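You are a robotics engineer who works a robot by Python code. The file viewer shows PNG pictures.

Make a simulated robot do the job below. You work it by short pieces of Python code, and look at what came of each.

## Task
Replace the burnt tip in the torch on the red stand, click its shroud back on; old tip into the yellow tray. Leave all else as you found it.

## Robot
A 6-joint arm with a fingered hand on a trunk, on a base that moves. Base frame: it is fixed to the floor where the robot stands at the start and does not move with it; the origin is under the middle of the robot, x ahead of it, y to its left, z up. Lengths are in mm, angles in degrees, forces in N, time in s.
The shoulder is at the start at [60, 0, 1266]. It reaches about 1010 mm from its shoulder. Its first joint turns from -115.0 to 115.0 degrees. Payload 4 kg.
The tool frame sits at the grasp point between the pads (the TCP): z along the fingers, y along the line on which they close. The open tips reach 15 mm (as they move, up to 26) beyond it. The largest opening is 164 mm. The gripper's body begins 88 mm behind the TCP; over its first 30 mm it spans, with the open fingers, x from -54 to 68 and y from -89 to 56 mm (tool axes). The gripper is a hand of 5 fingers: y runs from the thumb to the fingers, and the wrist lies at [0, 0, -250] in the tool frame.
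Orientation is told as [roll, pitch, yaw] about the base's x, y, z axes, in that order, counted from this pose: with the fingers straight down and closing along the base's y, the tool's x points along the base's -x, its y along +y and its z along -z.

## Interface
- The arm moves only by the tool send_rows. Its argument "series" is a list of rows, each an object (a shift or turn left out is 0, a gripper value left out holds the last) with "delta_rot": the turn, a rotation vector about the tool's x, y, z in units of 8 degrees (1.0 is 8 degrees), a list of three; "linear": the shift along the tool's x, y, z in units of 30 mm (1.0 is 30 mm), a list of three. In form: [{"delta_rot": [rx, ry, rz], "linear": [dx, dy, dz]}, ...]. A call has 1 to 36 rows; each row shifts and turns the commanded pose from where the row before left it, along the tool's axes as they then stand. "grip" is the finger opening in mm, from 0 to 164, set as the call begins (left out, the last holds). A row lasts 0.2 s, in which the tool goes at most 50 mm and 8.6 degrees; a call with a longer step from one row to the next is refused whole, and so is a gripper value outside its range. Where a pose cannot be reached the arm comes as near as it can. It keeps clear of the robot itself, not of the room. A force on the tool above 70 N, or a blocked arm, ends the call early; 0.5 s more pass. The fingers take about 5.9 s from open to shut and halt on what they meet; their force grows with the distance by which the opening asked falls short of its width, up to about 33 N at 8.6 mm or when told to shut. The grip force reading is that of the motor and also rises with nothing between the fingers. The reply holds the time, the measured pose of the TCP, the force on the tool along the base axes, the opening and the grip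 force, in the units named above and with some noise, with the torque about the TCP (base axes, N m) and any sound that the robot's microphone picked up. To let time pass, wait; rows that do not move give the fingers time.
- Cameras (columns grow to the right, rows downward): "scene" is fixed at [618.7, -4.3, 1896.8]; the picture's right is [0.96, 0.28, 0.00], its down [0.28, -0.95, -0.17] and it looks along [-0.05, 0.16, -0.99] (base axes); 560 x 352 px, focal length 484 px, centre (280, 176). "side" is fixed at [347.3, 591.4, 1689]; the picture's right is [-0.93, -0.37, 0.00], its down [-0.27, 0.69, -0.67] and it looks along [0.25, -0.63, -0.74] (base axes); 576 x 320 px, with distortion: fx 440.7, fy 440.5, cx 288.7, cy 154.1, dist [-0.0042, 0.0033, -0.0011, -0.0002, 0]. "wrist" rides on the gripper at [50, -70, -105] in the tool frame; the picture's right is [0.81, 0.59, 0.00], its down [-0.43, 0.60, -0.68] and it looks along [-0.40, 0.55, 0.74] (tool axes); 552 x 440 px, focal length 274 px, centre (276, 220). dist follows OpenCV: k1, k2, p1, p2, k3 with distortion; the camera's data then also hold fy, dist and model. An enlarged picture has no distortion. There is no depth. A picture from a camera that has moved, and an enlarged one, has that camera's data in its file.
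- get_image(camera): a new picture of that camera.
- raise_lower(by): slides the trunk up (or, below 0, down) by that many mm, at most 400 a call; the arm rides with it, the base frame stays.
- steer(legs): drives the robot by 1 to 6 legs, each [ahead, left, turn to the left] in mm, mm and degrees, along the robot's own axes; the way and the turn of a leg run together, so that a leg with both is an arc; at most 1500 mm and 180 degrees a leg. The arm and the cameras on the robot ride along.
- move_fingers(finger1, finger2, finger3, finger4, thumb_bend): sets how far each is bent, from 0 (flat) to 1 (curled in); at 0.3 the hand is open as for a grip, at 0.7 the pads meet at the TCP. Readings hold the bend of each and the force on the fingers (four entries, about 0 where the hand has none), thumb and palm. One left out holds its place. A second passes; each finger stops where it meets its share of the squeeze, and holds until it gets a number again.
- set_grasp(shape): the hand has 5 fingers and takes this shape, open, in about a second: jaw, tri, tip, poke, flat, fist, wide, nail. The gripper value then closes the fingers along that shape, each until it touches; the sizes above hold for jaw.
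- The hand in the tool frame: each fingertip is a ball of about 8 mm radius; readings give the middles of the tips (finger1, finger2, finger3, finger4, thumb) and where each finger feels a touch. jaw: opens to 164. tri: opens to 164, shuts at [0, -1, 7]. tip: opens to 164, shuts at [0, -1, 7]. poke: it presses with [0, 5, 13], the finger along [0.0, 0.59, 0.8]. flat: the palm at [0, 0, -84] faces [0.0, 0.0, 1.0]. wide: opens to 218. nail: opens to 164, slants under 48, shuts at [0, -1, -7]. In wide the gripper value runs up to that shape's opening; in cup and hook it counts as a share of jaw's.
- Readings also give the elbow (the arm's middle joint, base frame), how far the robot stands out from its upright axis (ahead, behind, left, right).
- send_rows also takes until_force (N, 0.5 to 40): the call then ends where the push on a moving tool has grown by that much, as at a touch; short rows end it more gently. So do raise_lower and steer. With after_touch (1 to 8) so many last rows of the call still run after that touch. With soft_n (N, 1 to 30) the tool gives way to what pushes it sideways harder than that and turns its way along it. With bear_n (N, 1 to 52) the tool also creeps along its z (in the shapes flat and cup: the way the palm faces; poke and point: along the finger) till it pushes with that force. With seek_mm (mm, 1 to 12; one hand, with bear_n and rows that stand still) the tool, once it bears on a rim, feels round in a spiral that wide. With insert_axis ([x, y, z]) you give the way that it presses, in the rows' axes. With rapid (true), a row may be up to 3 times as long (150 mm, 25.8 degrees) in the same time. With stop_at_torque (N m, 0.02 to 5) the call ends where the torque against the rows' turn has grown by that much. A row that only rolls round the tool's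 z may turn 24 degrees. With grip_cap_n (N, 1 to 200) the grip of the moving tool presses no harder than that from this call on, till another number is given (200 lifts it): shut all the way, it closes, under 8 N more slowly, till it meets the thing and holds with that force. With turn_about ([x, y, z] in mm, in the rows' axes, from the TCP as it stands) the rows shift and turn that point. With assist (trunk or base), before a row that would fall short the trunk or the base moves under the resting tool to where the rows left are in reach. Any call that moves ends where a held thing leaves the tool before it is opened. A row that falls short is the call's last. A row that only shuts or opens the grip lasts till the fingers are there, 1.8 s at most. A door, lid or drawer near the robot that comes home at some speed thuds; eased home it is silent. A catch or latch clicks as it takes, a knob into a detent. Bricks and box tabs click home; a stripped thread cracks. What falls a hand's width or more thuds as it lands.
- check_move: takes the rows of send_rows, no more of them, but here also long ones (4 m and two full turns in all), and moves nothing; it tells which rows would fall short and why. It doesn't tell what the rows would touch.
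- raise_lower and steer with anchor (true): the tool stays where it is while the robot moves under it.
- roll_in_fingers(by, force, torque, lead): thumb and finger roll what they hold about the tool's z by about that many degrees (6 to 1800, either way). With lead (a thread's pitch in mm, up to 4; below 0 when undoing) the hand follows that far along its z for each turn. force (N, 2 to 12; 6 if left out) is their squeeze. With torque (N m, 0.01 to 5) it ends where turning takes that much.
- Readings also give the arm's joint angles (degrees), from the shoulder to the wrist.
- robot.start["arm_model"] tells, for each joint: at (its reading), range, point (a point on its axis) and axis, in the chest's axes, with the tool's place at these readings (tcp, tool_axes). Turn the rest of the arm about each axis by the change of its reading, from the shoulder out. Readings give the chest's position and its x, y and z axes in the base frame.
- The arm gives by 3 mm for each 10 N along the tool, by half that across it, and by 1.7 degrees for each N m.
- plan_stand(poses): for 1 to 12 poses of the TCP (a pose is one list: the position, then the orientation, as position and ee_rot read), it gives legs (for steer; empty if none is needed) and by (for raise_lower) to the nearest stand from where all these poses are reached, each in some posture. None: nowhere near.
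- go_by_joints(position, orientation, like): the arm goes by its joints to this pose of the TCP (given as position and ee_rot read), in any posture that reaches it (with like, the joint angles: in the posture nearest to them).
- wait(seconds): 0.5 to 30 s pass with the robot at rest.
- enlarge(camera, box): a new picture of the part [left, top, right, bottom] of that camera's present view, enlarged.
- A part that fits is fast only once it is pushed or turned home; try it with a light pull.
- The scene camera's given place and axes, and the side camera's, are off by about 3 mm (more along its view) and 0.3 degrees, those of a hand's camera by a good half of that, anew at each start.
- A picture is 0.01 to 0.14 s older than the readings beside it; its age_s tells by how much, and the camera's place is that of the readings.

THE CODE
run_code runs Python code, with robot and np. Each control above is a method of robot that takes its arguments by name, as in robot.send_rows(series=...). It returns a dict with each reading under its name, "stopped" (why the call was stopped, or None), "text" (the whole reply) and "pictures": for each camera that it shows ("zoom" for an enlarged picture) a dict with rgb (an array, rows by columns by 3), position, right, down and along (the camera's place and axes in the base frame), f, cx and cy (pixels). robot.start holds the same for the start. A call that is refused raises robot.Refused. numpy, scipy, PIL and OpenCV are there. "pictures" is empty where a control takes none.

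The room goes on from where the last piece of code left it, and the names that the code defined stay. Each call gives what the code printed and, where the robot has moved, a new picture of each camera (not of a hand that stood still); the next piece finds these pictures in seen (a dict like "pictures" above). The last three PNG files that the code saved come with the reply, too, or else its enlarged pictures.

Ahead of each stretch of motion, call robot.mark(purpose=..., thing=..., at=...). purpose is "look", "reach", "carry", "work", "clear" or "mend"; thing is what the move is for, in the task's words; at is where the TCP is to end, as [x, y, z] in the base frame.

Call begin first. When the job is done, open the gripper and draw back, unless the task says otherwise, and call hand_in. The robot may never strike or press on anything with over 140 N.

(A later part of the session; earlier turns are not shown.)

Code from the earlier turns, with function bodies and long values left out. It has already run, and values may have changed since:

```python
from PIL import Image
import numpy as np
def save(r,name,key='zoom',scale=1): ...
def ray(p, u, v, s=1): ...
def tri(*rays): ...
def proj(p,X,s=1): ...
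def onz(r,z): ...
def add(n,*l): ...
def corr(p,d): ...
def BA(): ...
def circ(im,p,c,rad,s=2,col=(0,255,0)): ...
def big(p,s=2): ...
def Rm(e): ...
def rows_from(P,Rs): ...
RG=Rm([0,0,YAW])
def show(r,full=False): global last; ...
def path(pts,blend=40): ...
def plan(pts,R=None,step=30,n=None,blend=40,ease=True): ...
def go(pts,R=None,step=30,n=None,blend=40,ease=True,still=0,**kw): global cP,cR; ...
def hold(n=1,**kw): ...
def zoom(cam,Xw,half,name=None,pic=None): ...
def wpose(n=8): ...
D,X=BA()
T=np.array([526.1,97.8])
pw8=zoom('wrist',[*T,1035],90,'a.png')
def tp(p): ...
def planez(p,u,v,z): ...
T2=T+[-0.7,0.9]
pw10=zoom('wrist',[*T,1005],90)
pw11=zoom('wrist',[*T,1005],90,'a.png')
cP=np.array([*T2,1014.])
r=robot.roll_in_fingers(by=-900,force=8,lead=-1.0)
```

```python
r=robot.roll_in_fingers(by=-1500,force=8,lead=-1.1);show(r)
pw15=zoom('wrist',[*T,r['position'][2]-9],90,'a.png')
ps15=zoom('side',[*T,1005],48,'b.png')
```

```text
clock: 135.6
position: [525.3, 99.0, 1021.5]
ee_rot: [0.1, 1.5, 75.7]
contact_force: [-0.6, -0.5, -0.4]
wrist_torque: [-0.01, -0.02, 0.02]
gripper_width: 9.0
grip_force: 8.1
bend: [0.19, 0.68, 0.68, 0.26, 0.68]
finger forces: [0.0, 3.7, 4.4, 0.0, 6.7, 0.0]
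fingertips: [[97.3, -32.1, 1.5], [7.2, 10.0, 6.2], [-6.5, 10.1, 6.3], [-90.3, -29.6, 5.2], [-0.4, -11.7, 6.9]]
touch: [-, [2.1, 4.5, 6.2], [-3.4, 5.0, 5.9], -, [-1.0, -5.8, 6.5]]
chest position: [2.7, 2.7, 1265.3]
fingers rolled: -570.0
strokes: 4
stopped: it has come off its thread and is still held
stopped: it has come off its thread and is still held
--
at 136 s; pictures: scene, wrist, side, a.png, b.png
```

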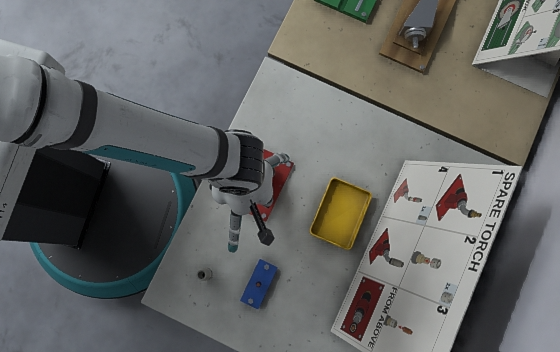

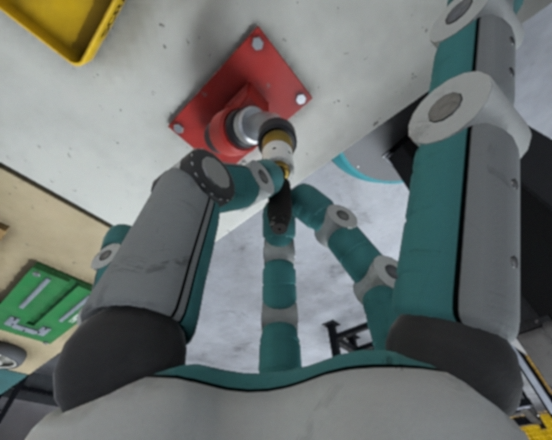

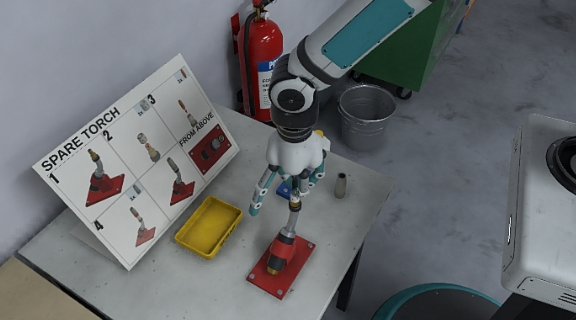

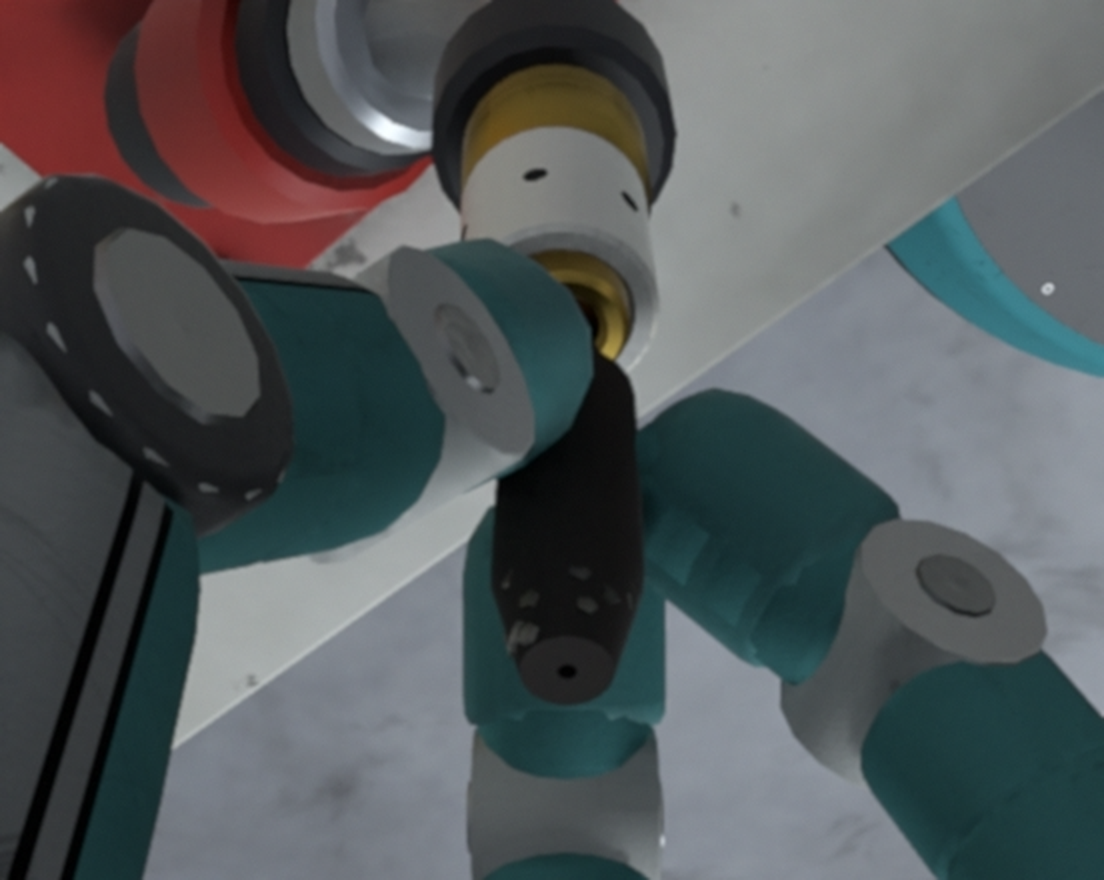

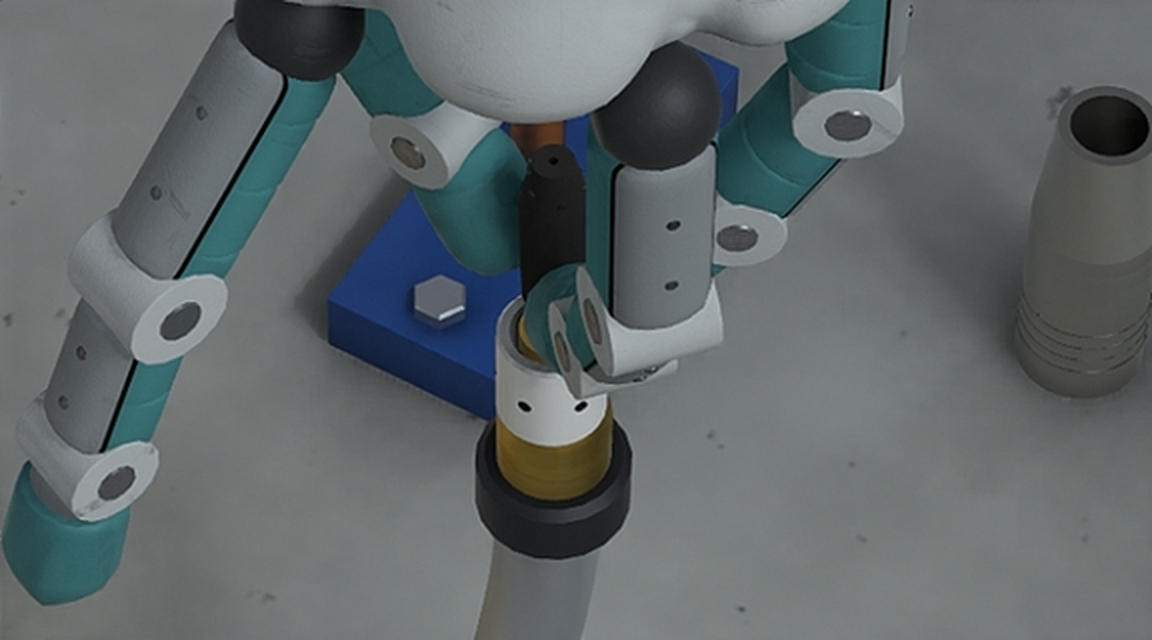

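```python
cP=np.array(r['position'],float); cR=Rm(r['ee_rot'])
TR=np.array([718.,120.])
robot.mark(purpose='carry',thing='old tip',at=[*TR,832])
rows1,P1,R1=plan([cP+[0,0,24]],n=3,ease=False)
cP=P1
rows2,P2,R2=plan([cP+[0,0,30],[*TR,1050],[*TR,846]],R=RG,n=22,blend=70)
r=robot.send_rows(series=rows1+rows2);show(r);cP,cR=P2,R2
pw16=zoom('wrist',[*TR,835],130,'a.png')
ps16=zoom('side',[*TR,820],60,'b.png')
ps17=zoom('side',[*T,1005],48,'c.png')
pc17=zoom('scene',[*T,995],46)
```

```text
clock: 141.1
position: [719.6, 122.1, 846.0]
ee_rot: [-0.1, 0.1, -51.7]
contact_force: [0.1, 0.6, -0.3]
wrist_torque: [-0.04, 0.0, 0.02]
gripper_width: 9.4
grip_force: 33.2
bend: [0.27, 0.69, 0.69, 0.27, 0.68]
finger forces: [0.0, 19.0, 19.7, 0.1, 30.9, 0.0]
fingertips: [[89.0, -28.9, 5.4], [6.0, 9.5, 5.7], [-6.5, 10.1, 6.3], [-88.6, -28.3, 5.0], [-0.2, -8.9, 4.7]]
touch: [-, [3.3, 6.1, 4.7], [-4.3, 5.9, 6.2], -, [-1.2, -5.5, 4.6]]
joints allow a turn about the tool's z of: [200.0, -140.0]
chest position: [2.7, 0.9, 1266.4]
stopped: None
--
at 141 s; pictures: scene, wrist, side, a.png, b.png, c.png
```

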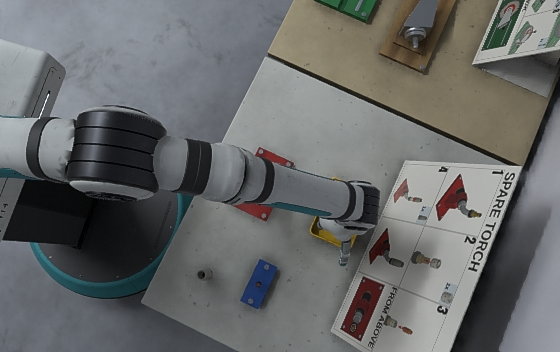

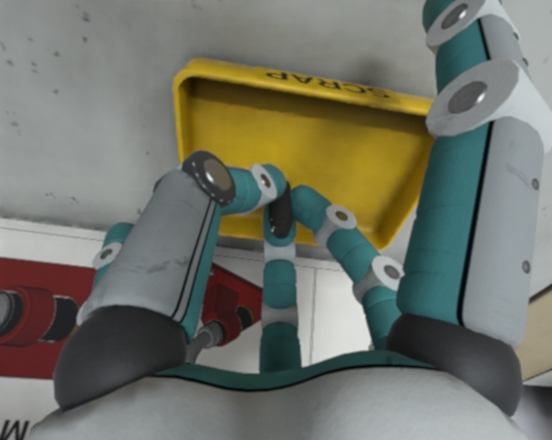

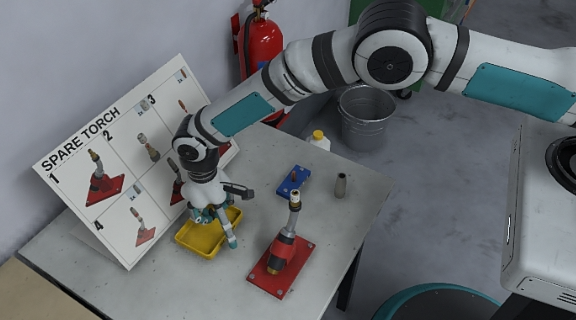

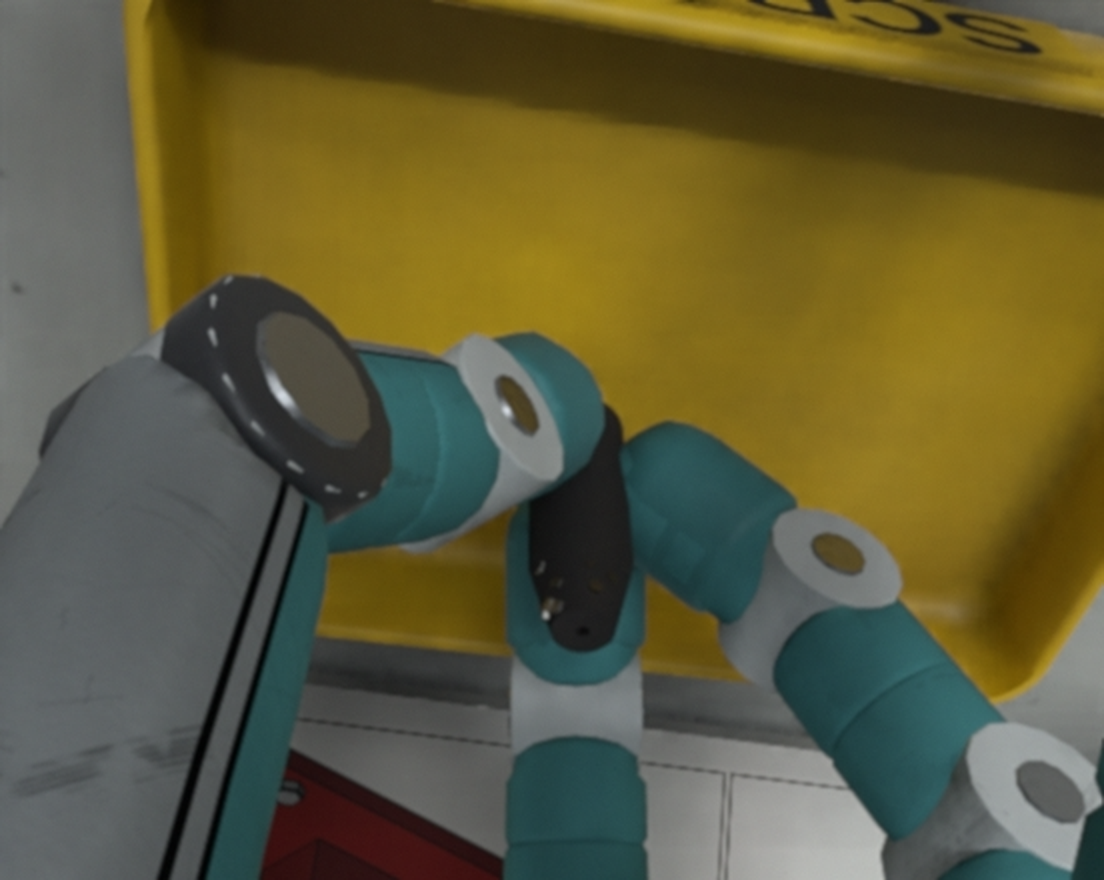

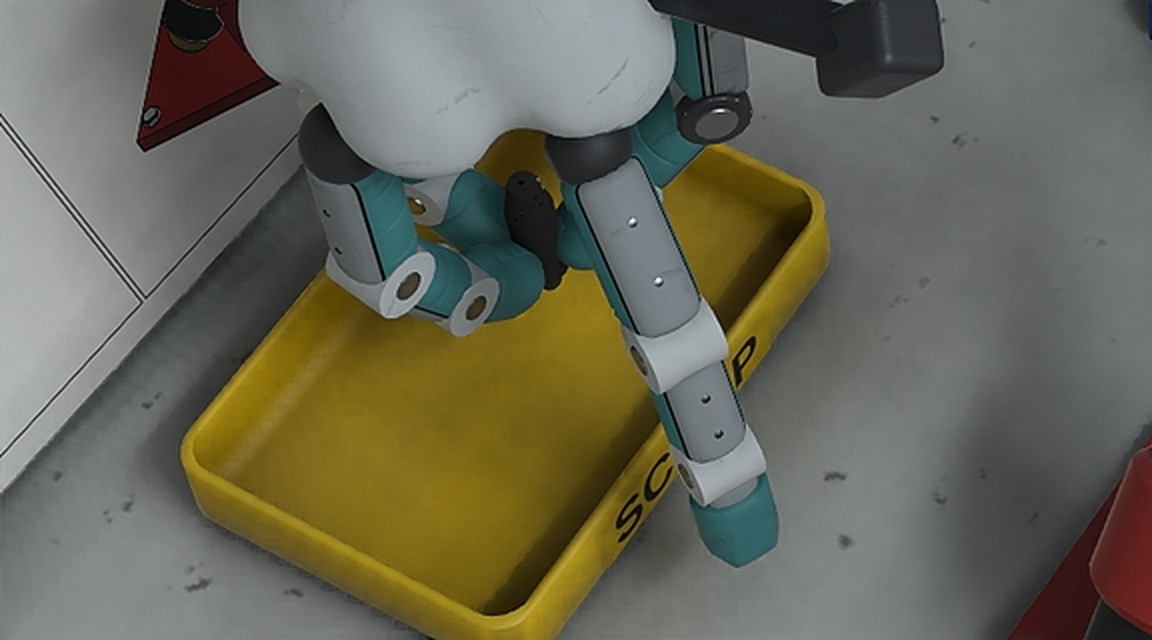

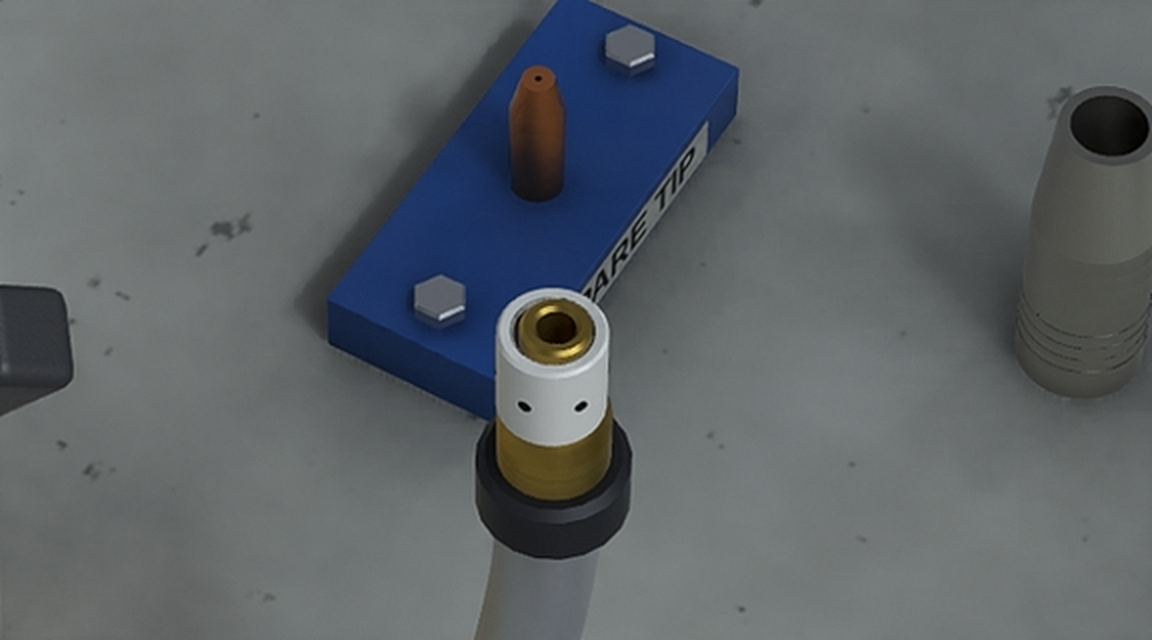

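```python
r=go([[*TR,828]],n=5,ease=False,until_force=2)
robot.mark(purpose='clear',thing='old tip',at=[*TR,828])
r=hold(1,grip=28)
cP=np.array(r['position'],float)
N=np.array([591.,-64.])
robot.mark(purpose='reach',thing='new tip',at=[*N,832])
r=go([[cP[0],cP[1],915],[*N,915],[*N,868]],n=14,blend=50)
pw18=zoom('wrist',[*N,845],90,'a.png')
ps18=zoom('side',[*N,845],48,'b.png')
ps19=zoom('side',[*TR,810],60,'c.png')
```

```text
clock: 142.5
position: [717.4, 122.0, 827.9]
ee_rot: [-0.1, 0.1, -51.7]
contact_force: [0.3, 0.1, 0.1]
wrist_torque: [-0.02, -0.02, -0.02]
gripper_width: 9.4
grip_force: 32.7
bend: [0.27, 0.69, 0.69, 0.27, 0.68]
finger forces: [0.0, 18.6, 19.2, 0.0, 29.5, 0.0]
fingertips: [[89.0, -28.9, 5.4], [6.0, 9.5, 5.7], [-6.5, 10.1, 6.3], [-88.6, -28.3, 5.0], [-0.2, -8.9, 4.7]]
touch: [-, [2.7, 6.4, 5.5], [-4.7, 5.2, 6.2], -, [-0.5, -4.7, 4.5]]
joints allow a turn about the tool's z of: [200.0, -140.0]
chest position: [2.7, 0.9, 1266.3]
stopped: None
--
clock: 144.1
position: [716.8, 120.9, 828.8]
ee_rot: [-0.1, 0.1, -51.7]
contact_force: [0.2, -0.4, 0.3]
mean force: [0.13, 0.17, -0.07]
wrist_torque: [0.04, -0.03, -0.02]
gripper_width: 29.4
grip_force: 0.1
bend: [0.0, 0.64, 0.63, 0.03, 0.63]
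finger forces: [0.1, 0.0, 0.0, 0.0, 0.0, 0.0]
fingertips: [[111.0, -35.5, -9.0], [11.8, 18.8, 6.2], [-13.2, 18.0, 6.7], [-110.5, -36.5, -9.7], [-0.4, -22.1, 6.4]]
joints allow a turn about the tool's z of: [200.0, -140.0]
chest position: [2.6, 0.9, 1266.4]
stopped: None
--
clock: 147.5
position: [592.0, -64.9, 868.3]
ee_rot: [-0.1, 0.1, -51.7]
contact_force: [-0.2, -1.0, 0.5]
wrist_torque: [0.02, 0.0, 0.01]
gripper_width: 29.4
grip_force: 0.1
bend: [0.0, 0.64, 0.63, 0.0, 0.63]
finger forces: [0.1, 0.1, 0.0, 0.0, 0.0, 0.0]
fingertips: [[113.0, -37.0, -10.9], [11.8, 18.8, 6.2], [-13.2, 18.0, 6.7], [-112.8, -37.3, -11.3], [-0.4, -22.1, 6.4]]
joints allow a turn about the tool's z of: [210.0, -120.0]
chest position: [2.6, 0.6, 1265.9]
stopped: None
--
at 148 s; pictures: scene, wrist, side, a.png, b.png, c.png
```

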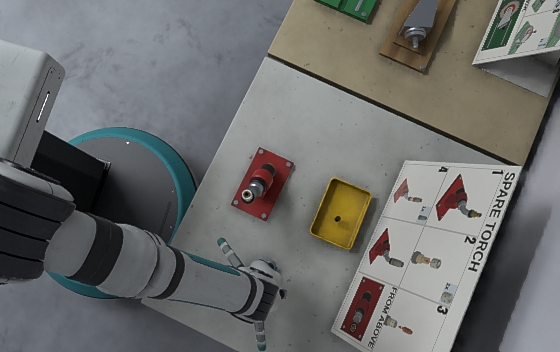

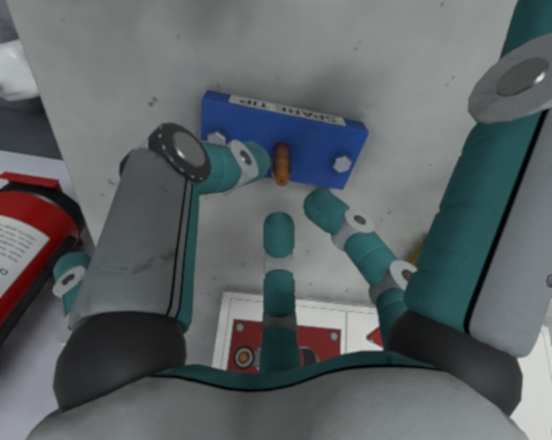

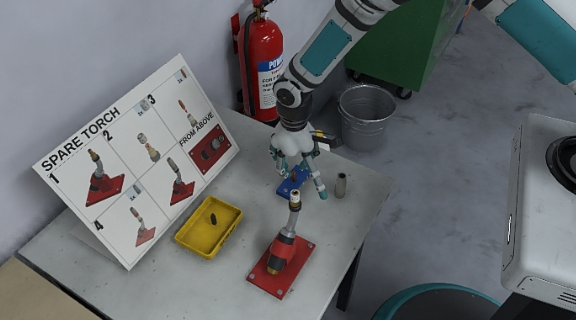

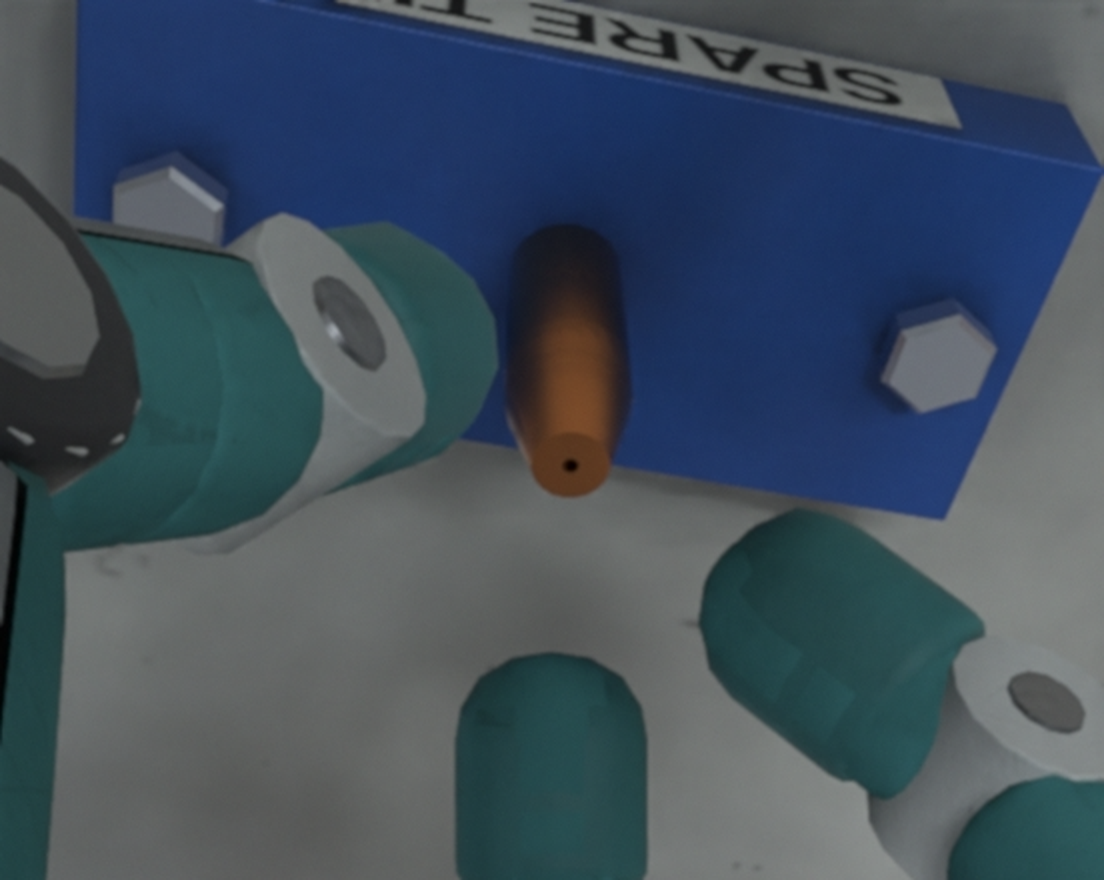

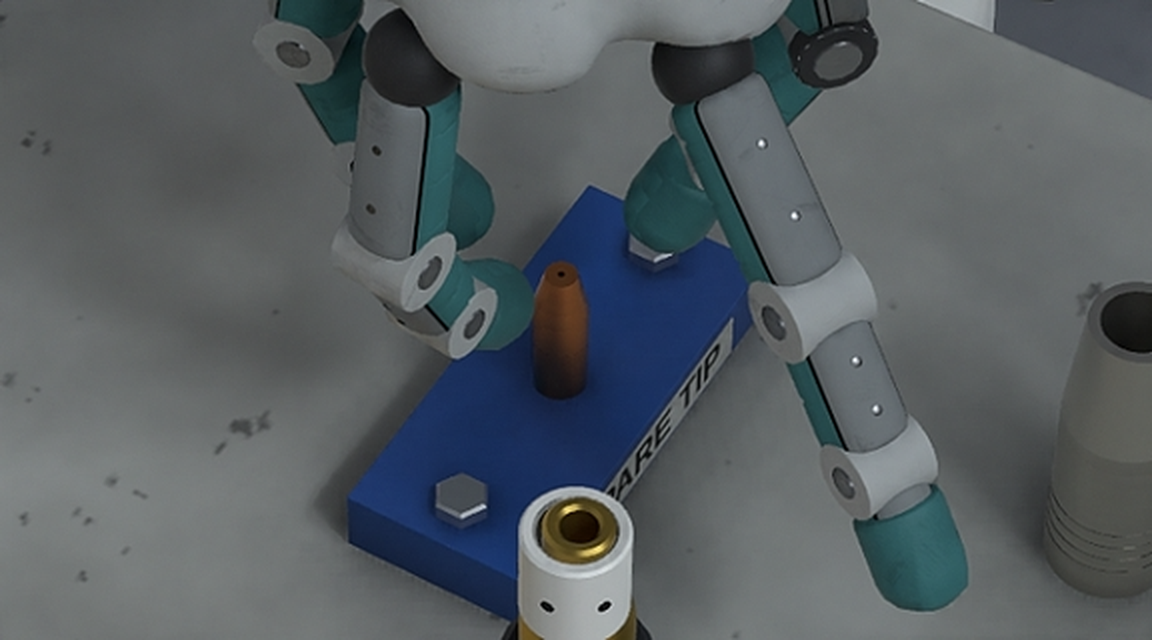

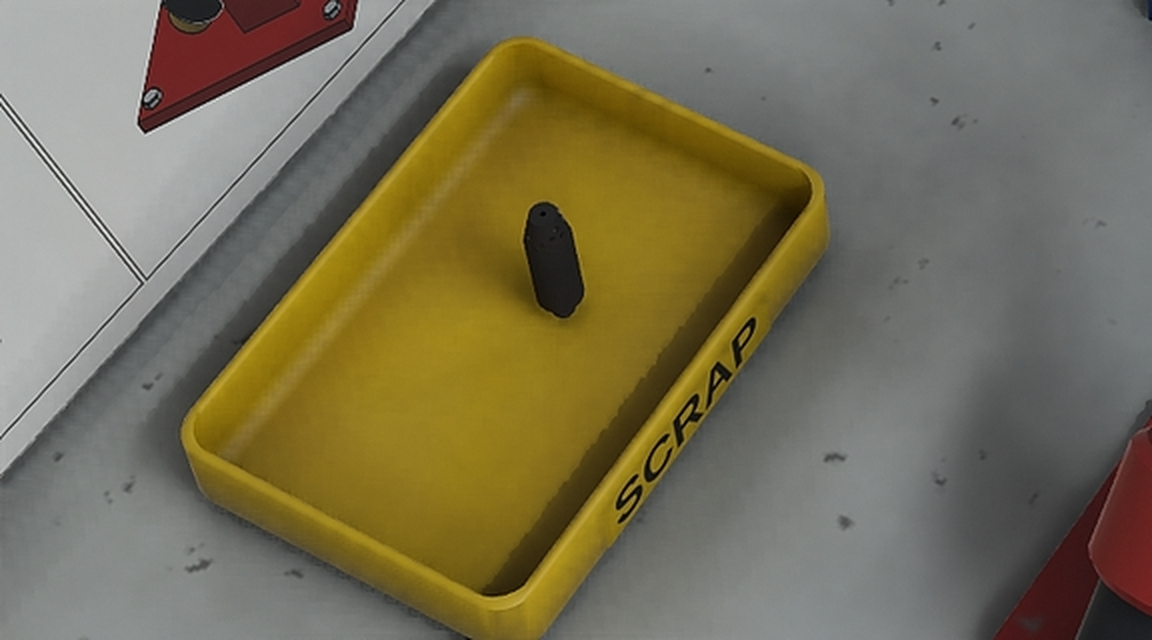

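```python
ref=planez(pw11,586,635,-18);print('ref',(RG@ref).round(1), 'pw8',(RG@planez(pw8,574,397,23)).round(1))
for z in (16,18,20,22):
    a=planez(pw18,570,465,z); b=planez(pw18,938,363,z+30.2); c=planez(pw18,945,519,z+34.7)
    print(z,(RG@a).round(1),np.linalg.norm((b-a)[:2]).round(2),np.linalg.norm((c-a)[:2]).round(2))
print(np.linalg.norm((X['b2']-X['new'])[:2]),np.linalg.norm((X['c3']-X['new'])[:2]))
im=big(pw18);b=planez(pw18,570,465,18)
for dz,rad in [(0,3.3),(-11,6),(-34,6)]: circ(im,tp(pw18),b-[0,0,dz],rad)
Image.fromarray(im).save('a.png')
im=big(pw11);b=ref
for dz,rad in [(0,3.3),(-11,6),(-34,6),(-71,10)]: circ(im,tp(pw11),b-[0,0,dz],rad)
Image.fromarray(im).save('b.png')
```

```text
ref [-1.7  2.4 18. ] pw8 [ -2.9   3.5 -23. ]
16 [ -3.   3. -16.] 39.54 54.08
18 [ -1.6   3.1 -18. ] 40.0 54.59
20 [ -0.3   3.2 -20. ] 40.46 55.1
22 [  1.1   3.3 -22. ] 40.92 55.61
40.126550526051496 54.53177770960948
at 148 s; pictures: a.png, b.png
```

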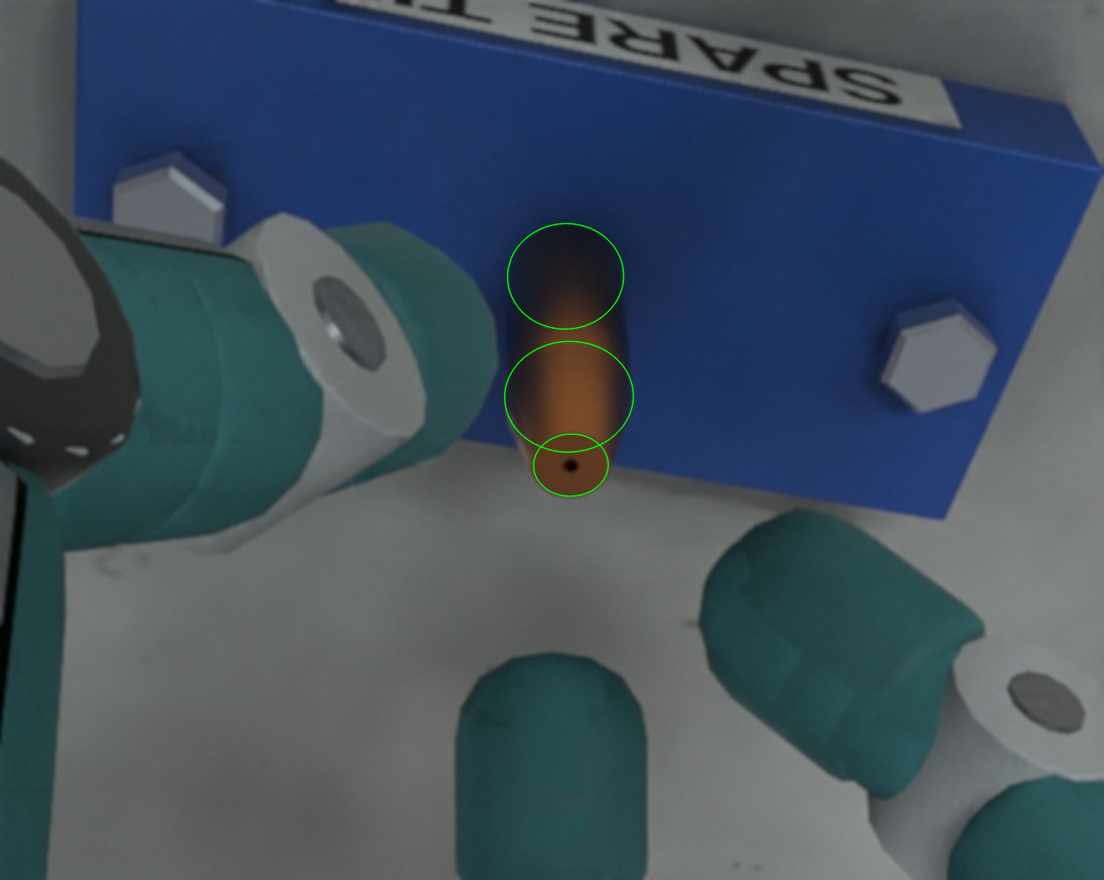

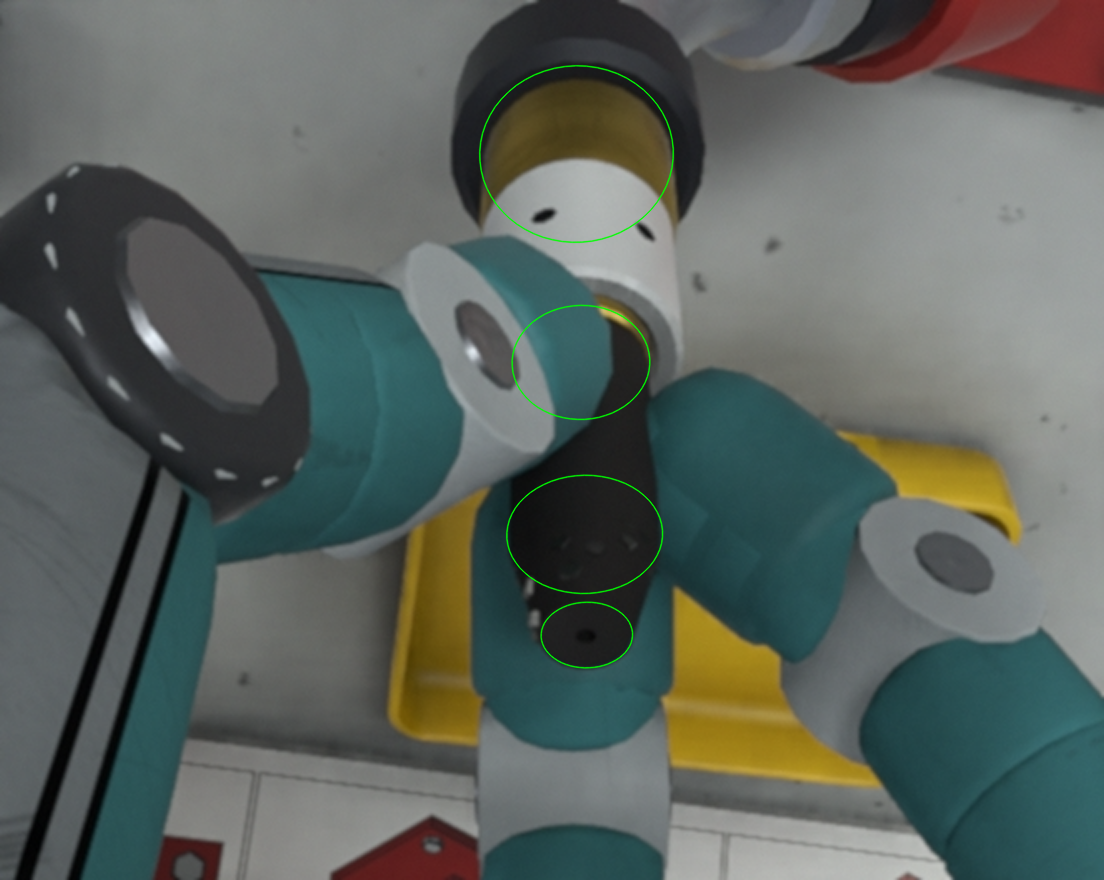

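```python
N2=N+[-0.2,0.5]
robot.mark(purpose='reach',thing='new tip',at=[*N2,832])
r=go([[*N2,832]],n=5,grip=22)
pw20=zoom('wrist',[*N,823],90,'a.png')
ps20=zoom('side',[*N,825],48,'b.png')
Image.fromarray(big(pw10)).save('c.png')
print([(p['cx'],p['cy'],p['f']) for p in (pw10,pw20,pw11)])
```

```text
clock: 148.9
position: [592.5, -62.4, 830.3]
ee_rot: [0.0, 0.1, -51.7]
contact_force: [0.3, -0.3, 2.4]
wrist_torque: [0.01, 0.05, 0.01]
gripper_width: 20.9
grip_force: 0.1
bend: [0.09, 0.66, 0.66, 0.0, 0.65]
finger forces: [0.1, 0.6, 0.5, 0.1, 1.5, 0.0]
fingertips: [[109.6, -34.5, -6.2], [10.4, 14.1, 5.4], [-10.6, 14.3, 6.0], [-112.8, -37.3, -11.3], [-0.7, -17.0, 5.8]]
touch: [-, [8.7, 12.9, 14.5], [-6.8, 13.9, 15.2], -, [-0.6, -18.5, 14.9]]
joints allow a turn about the tool's z of: [210.0, -120.0]
chest position: [2.6, 0.7, 1265.9]
stopped in row 5: the held thing left the tool; the commanded pose is now the measured one
stopped: stopped in row 5: the held thing left the tool; the commanded pose is now the measured one
--
[(276.0, 298.2, 838.6), (272.9, 317.8, 835.6), (276.0, 295.1, 838.6)]
at 149 s; pictures: scene, wrist, side, a.png, b.png, c.png
```

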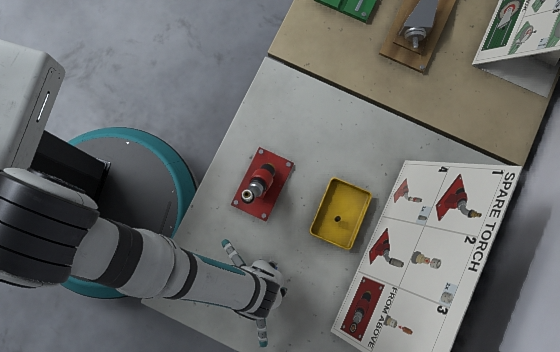

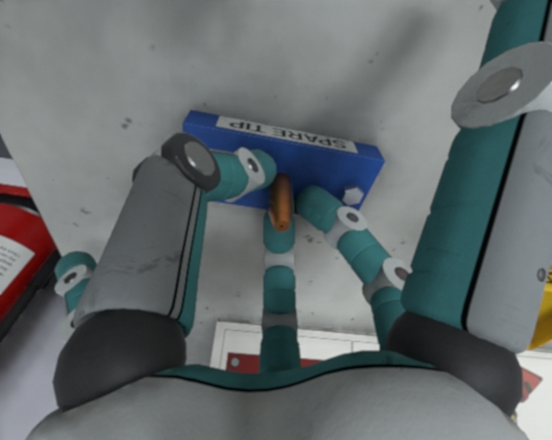

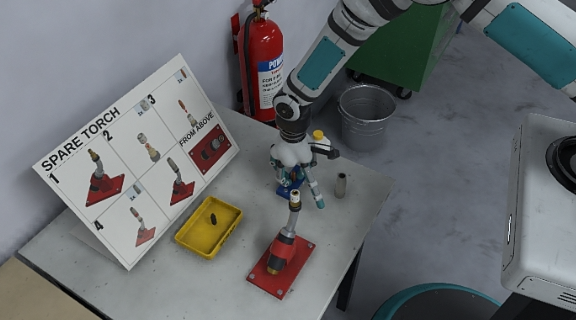

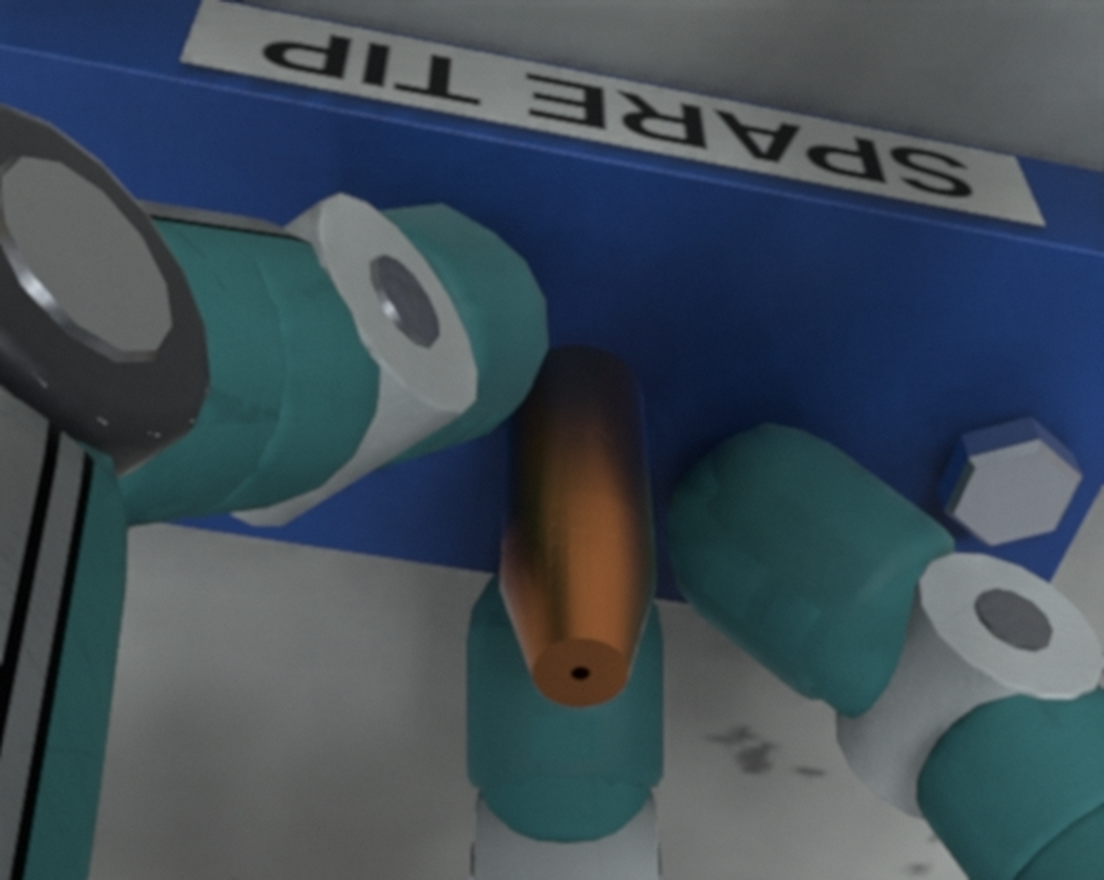

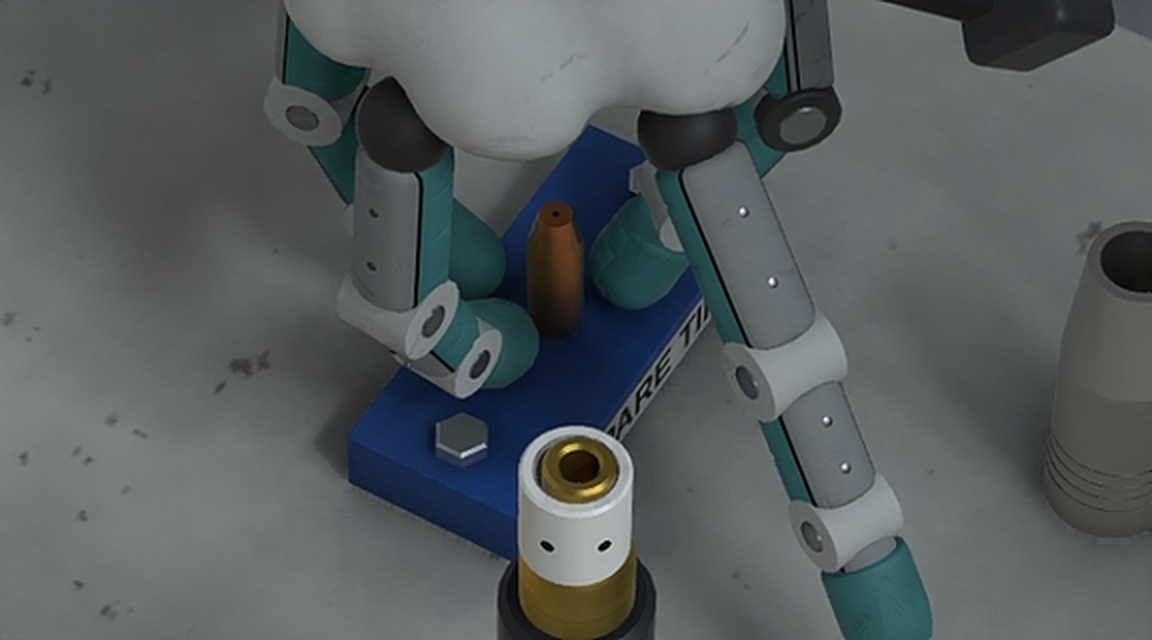

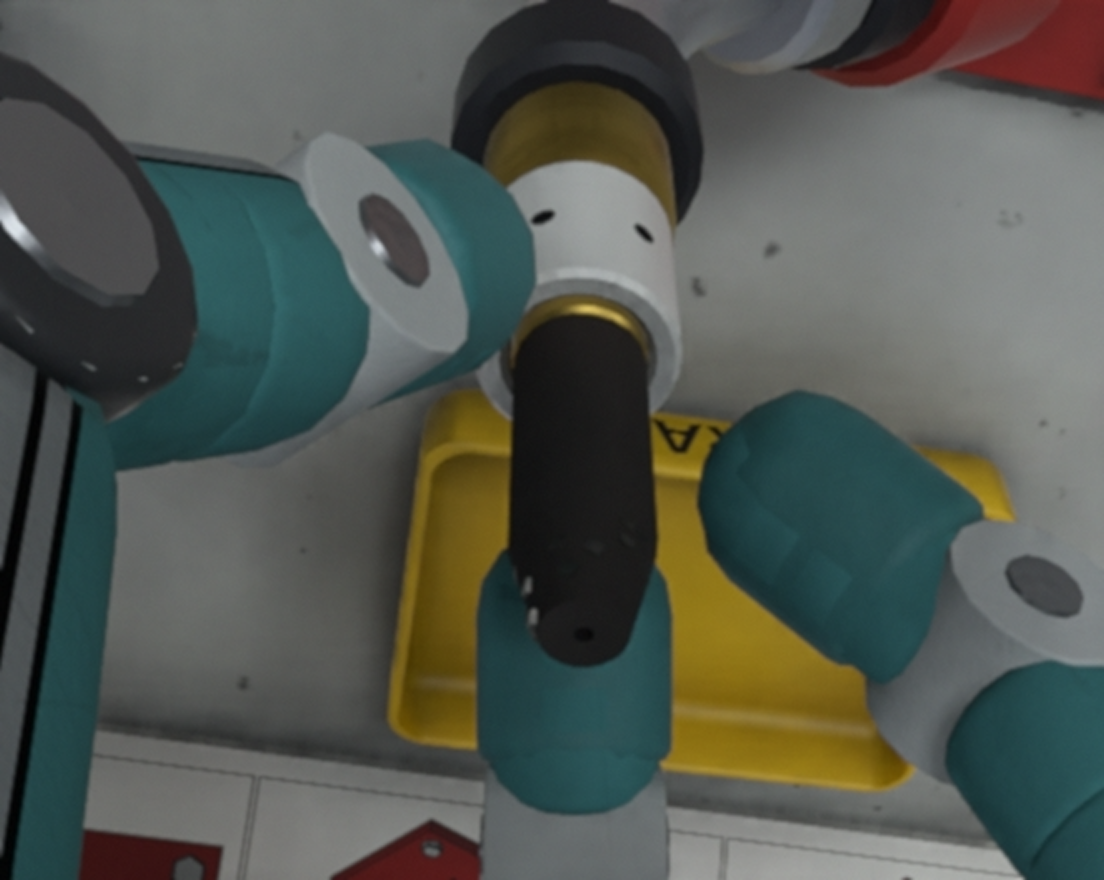

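```python
N3=cP+[-2.7,0.2,3.7]
robot.mark(purpose='reach',thing='new tip',at=N3.tolist())
r=go([N3],n=2)
pw21=zoom('wrist',[*N,823],90,'c.png')
r=hold(3,grip=3)
pw22=zoom('wrist',[*N,823],90,'a.png')
ps22=zoom('side',[*N,825],48,'b.png')
print([(p['cx'],p['cy'],p['f']) for p in (pw21,pw22)])
```

```text
clock: 149.8
position: [590.7, -63.6, 834.6]
ee_rot: [-0.1, 0.1, -51.7]
contact_force: [0.3, 0.2, -0.3]
wrist_torque: [0.02, 0.0, -0.02]
gripper_width: 20.9
grip_force: 0.0
bend: [0.0, 0.64, 0.65, 0.0, 0.65]
finger forces: [0.0, 0.0, 0.0, 0.0, 0.0, 0.0]
fingertips: [[111.9, -36.4, -9.5], [11.2, 16.1, 7.6], [-11.3, 15.8, 6.8], [-112.8, -37.3, -11.3], [0.0, -18.7, 6.8]]
joints allow a turn about the tool's z of: [210.0, -120.0]
chest position: [2.8, 0.6, 1265.8]
stopped: None
--
clock: 151.7
position: [590.5, -63.3, 834.5]
ee_rot: [-0.1, 0.1, -51.7]
contact_force: [-0.4, 0.2, 0.0]
mean force: [-0.27, 0.33, 0.17]
wrist_torque: [0.02, 0.04, -0.03]
gripper_width: 6.8
grip_force: 32.4
bend: [0.23, 0.69, 0.69, 0.22, 0.68]
finger forces: [0.0, 20.1, 19.4, 0.0, 31.9, 0.1]
fingertips: [[94.0, -30.7, 3.0], [5.4, 9.3, 6.8], [-7.0, 8.8, 5.6], [-95.3, -30.3, 3.0], [-0.1, -9.3, 6.4]]
touch: [-, [3.3, 4.8, 7.0], [-5.1, 5.0, 6.7], -, [0.1, -5.1, 6.3]]
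joints allow a turn about the tool's z of: [210.0, -120.0]
chest position: [2.8, 0.7, 1265.8]
stopped: None
--
[(269.9, 307.4, 838.6), (272.9, 307.4, 838.6)]
at 152 s; pictures: scene, wrist, side, c.png, a.png, b.png
```

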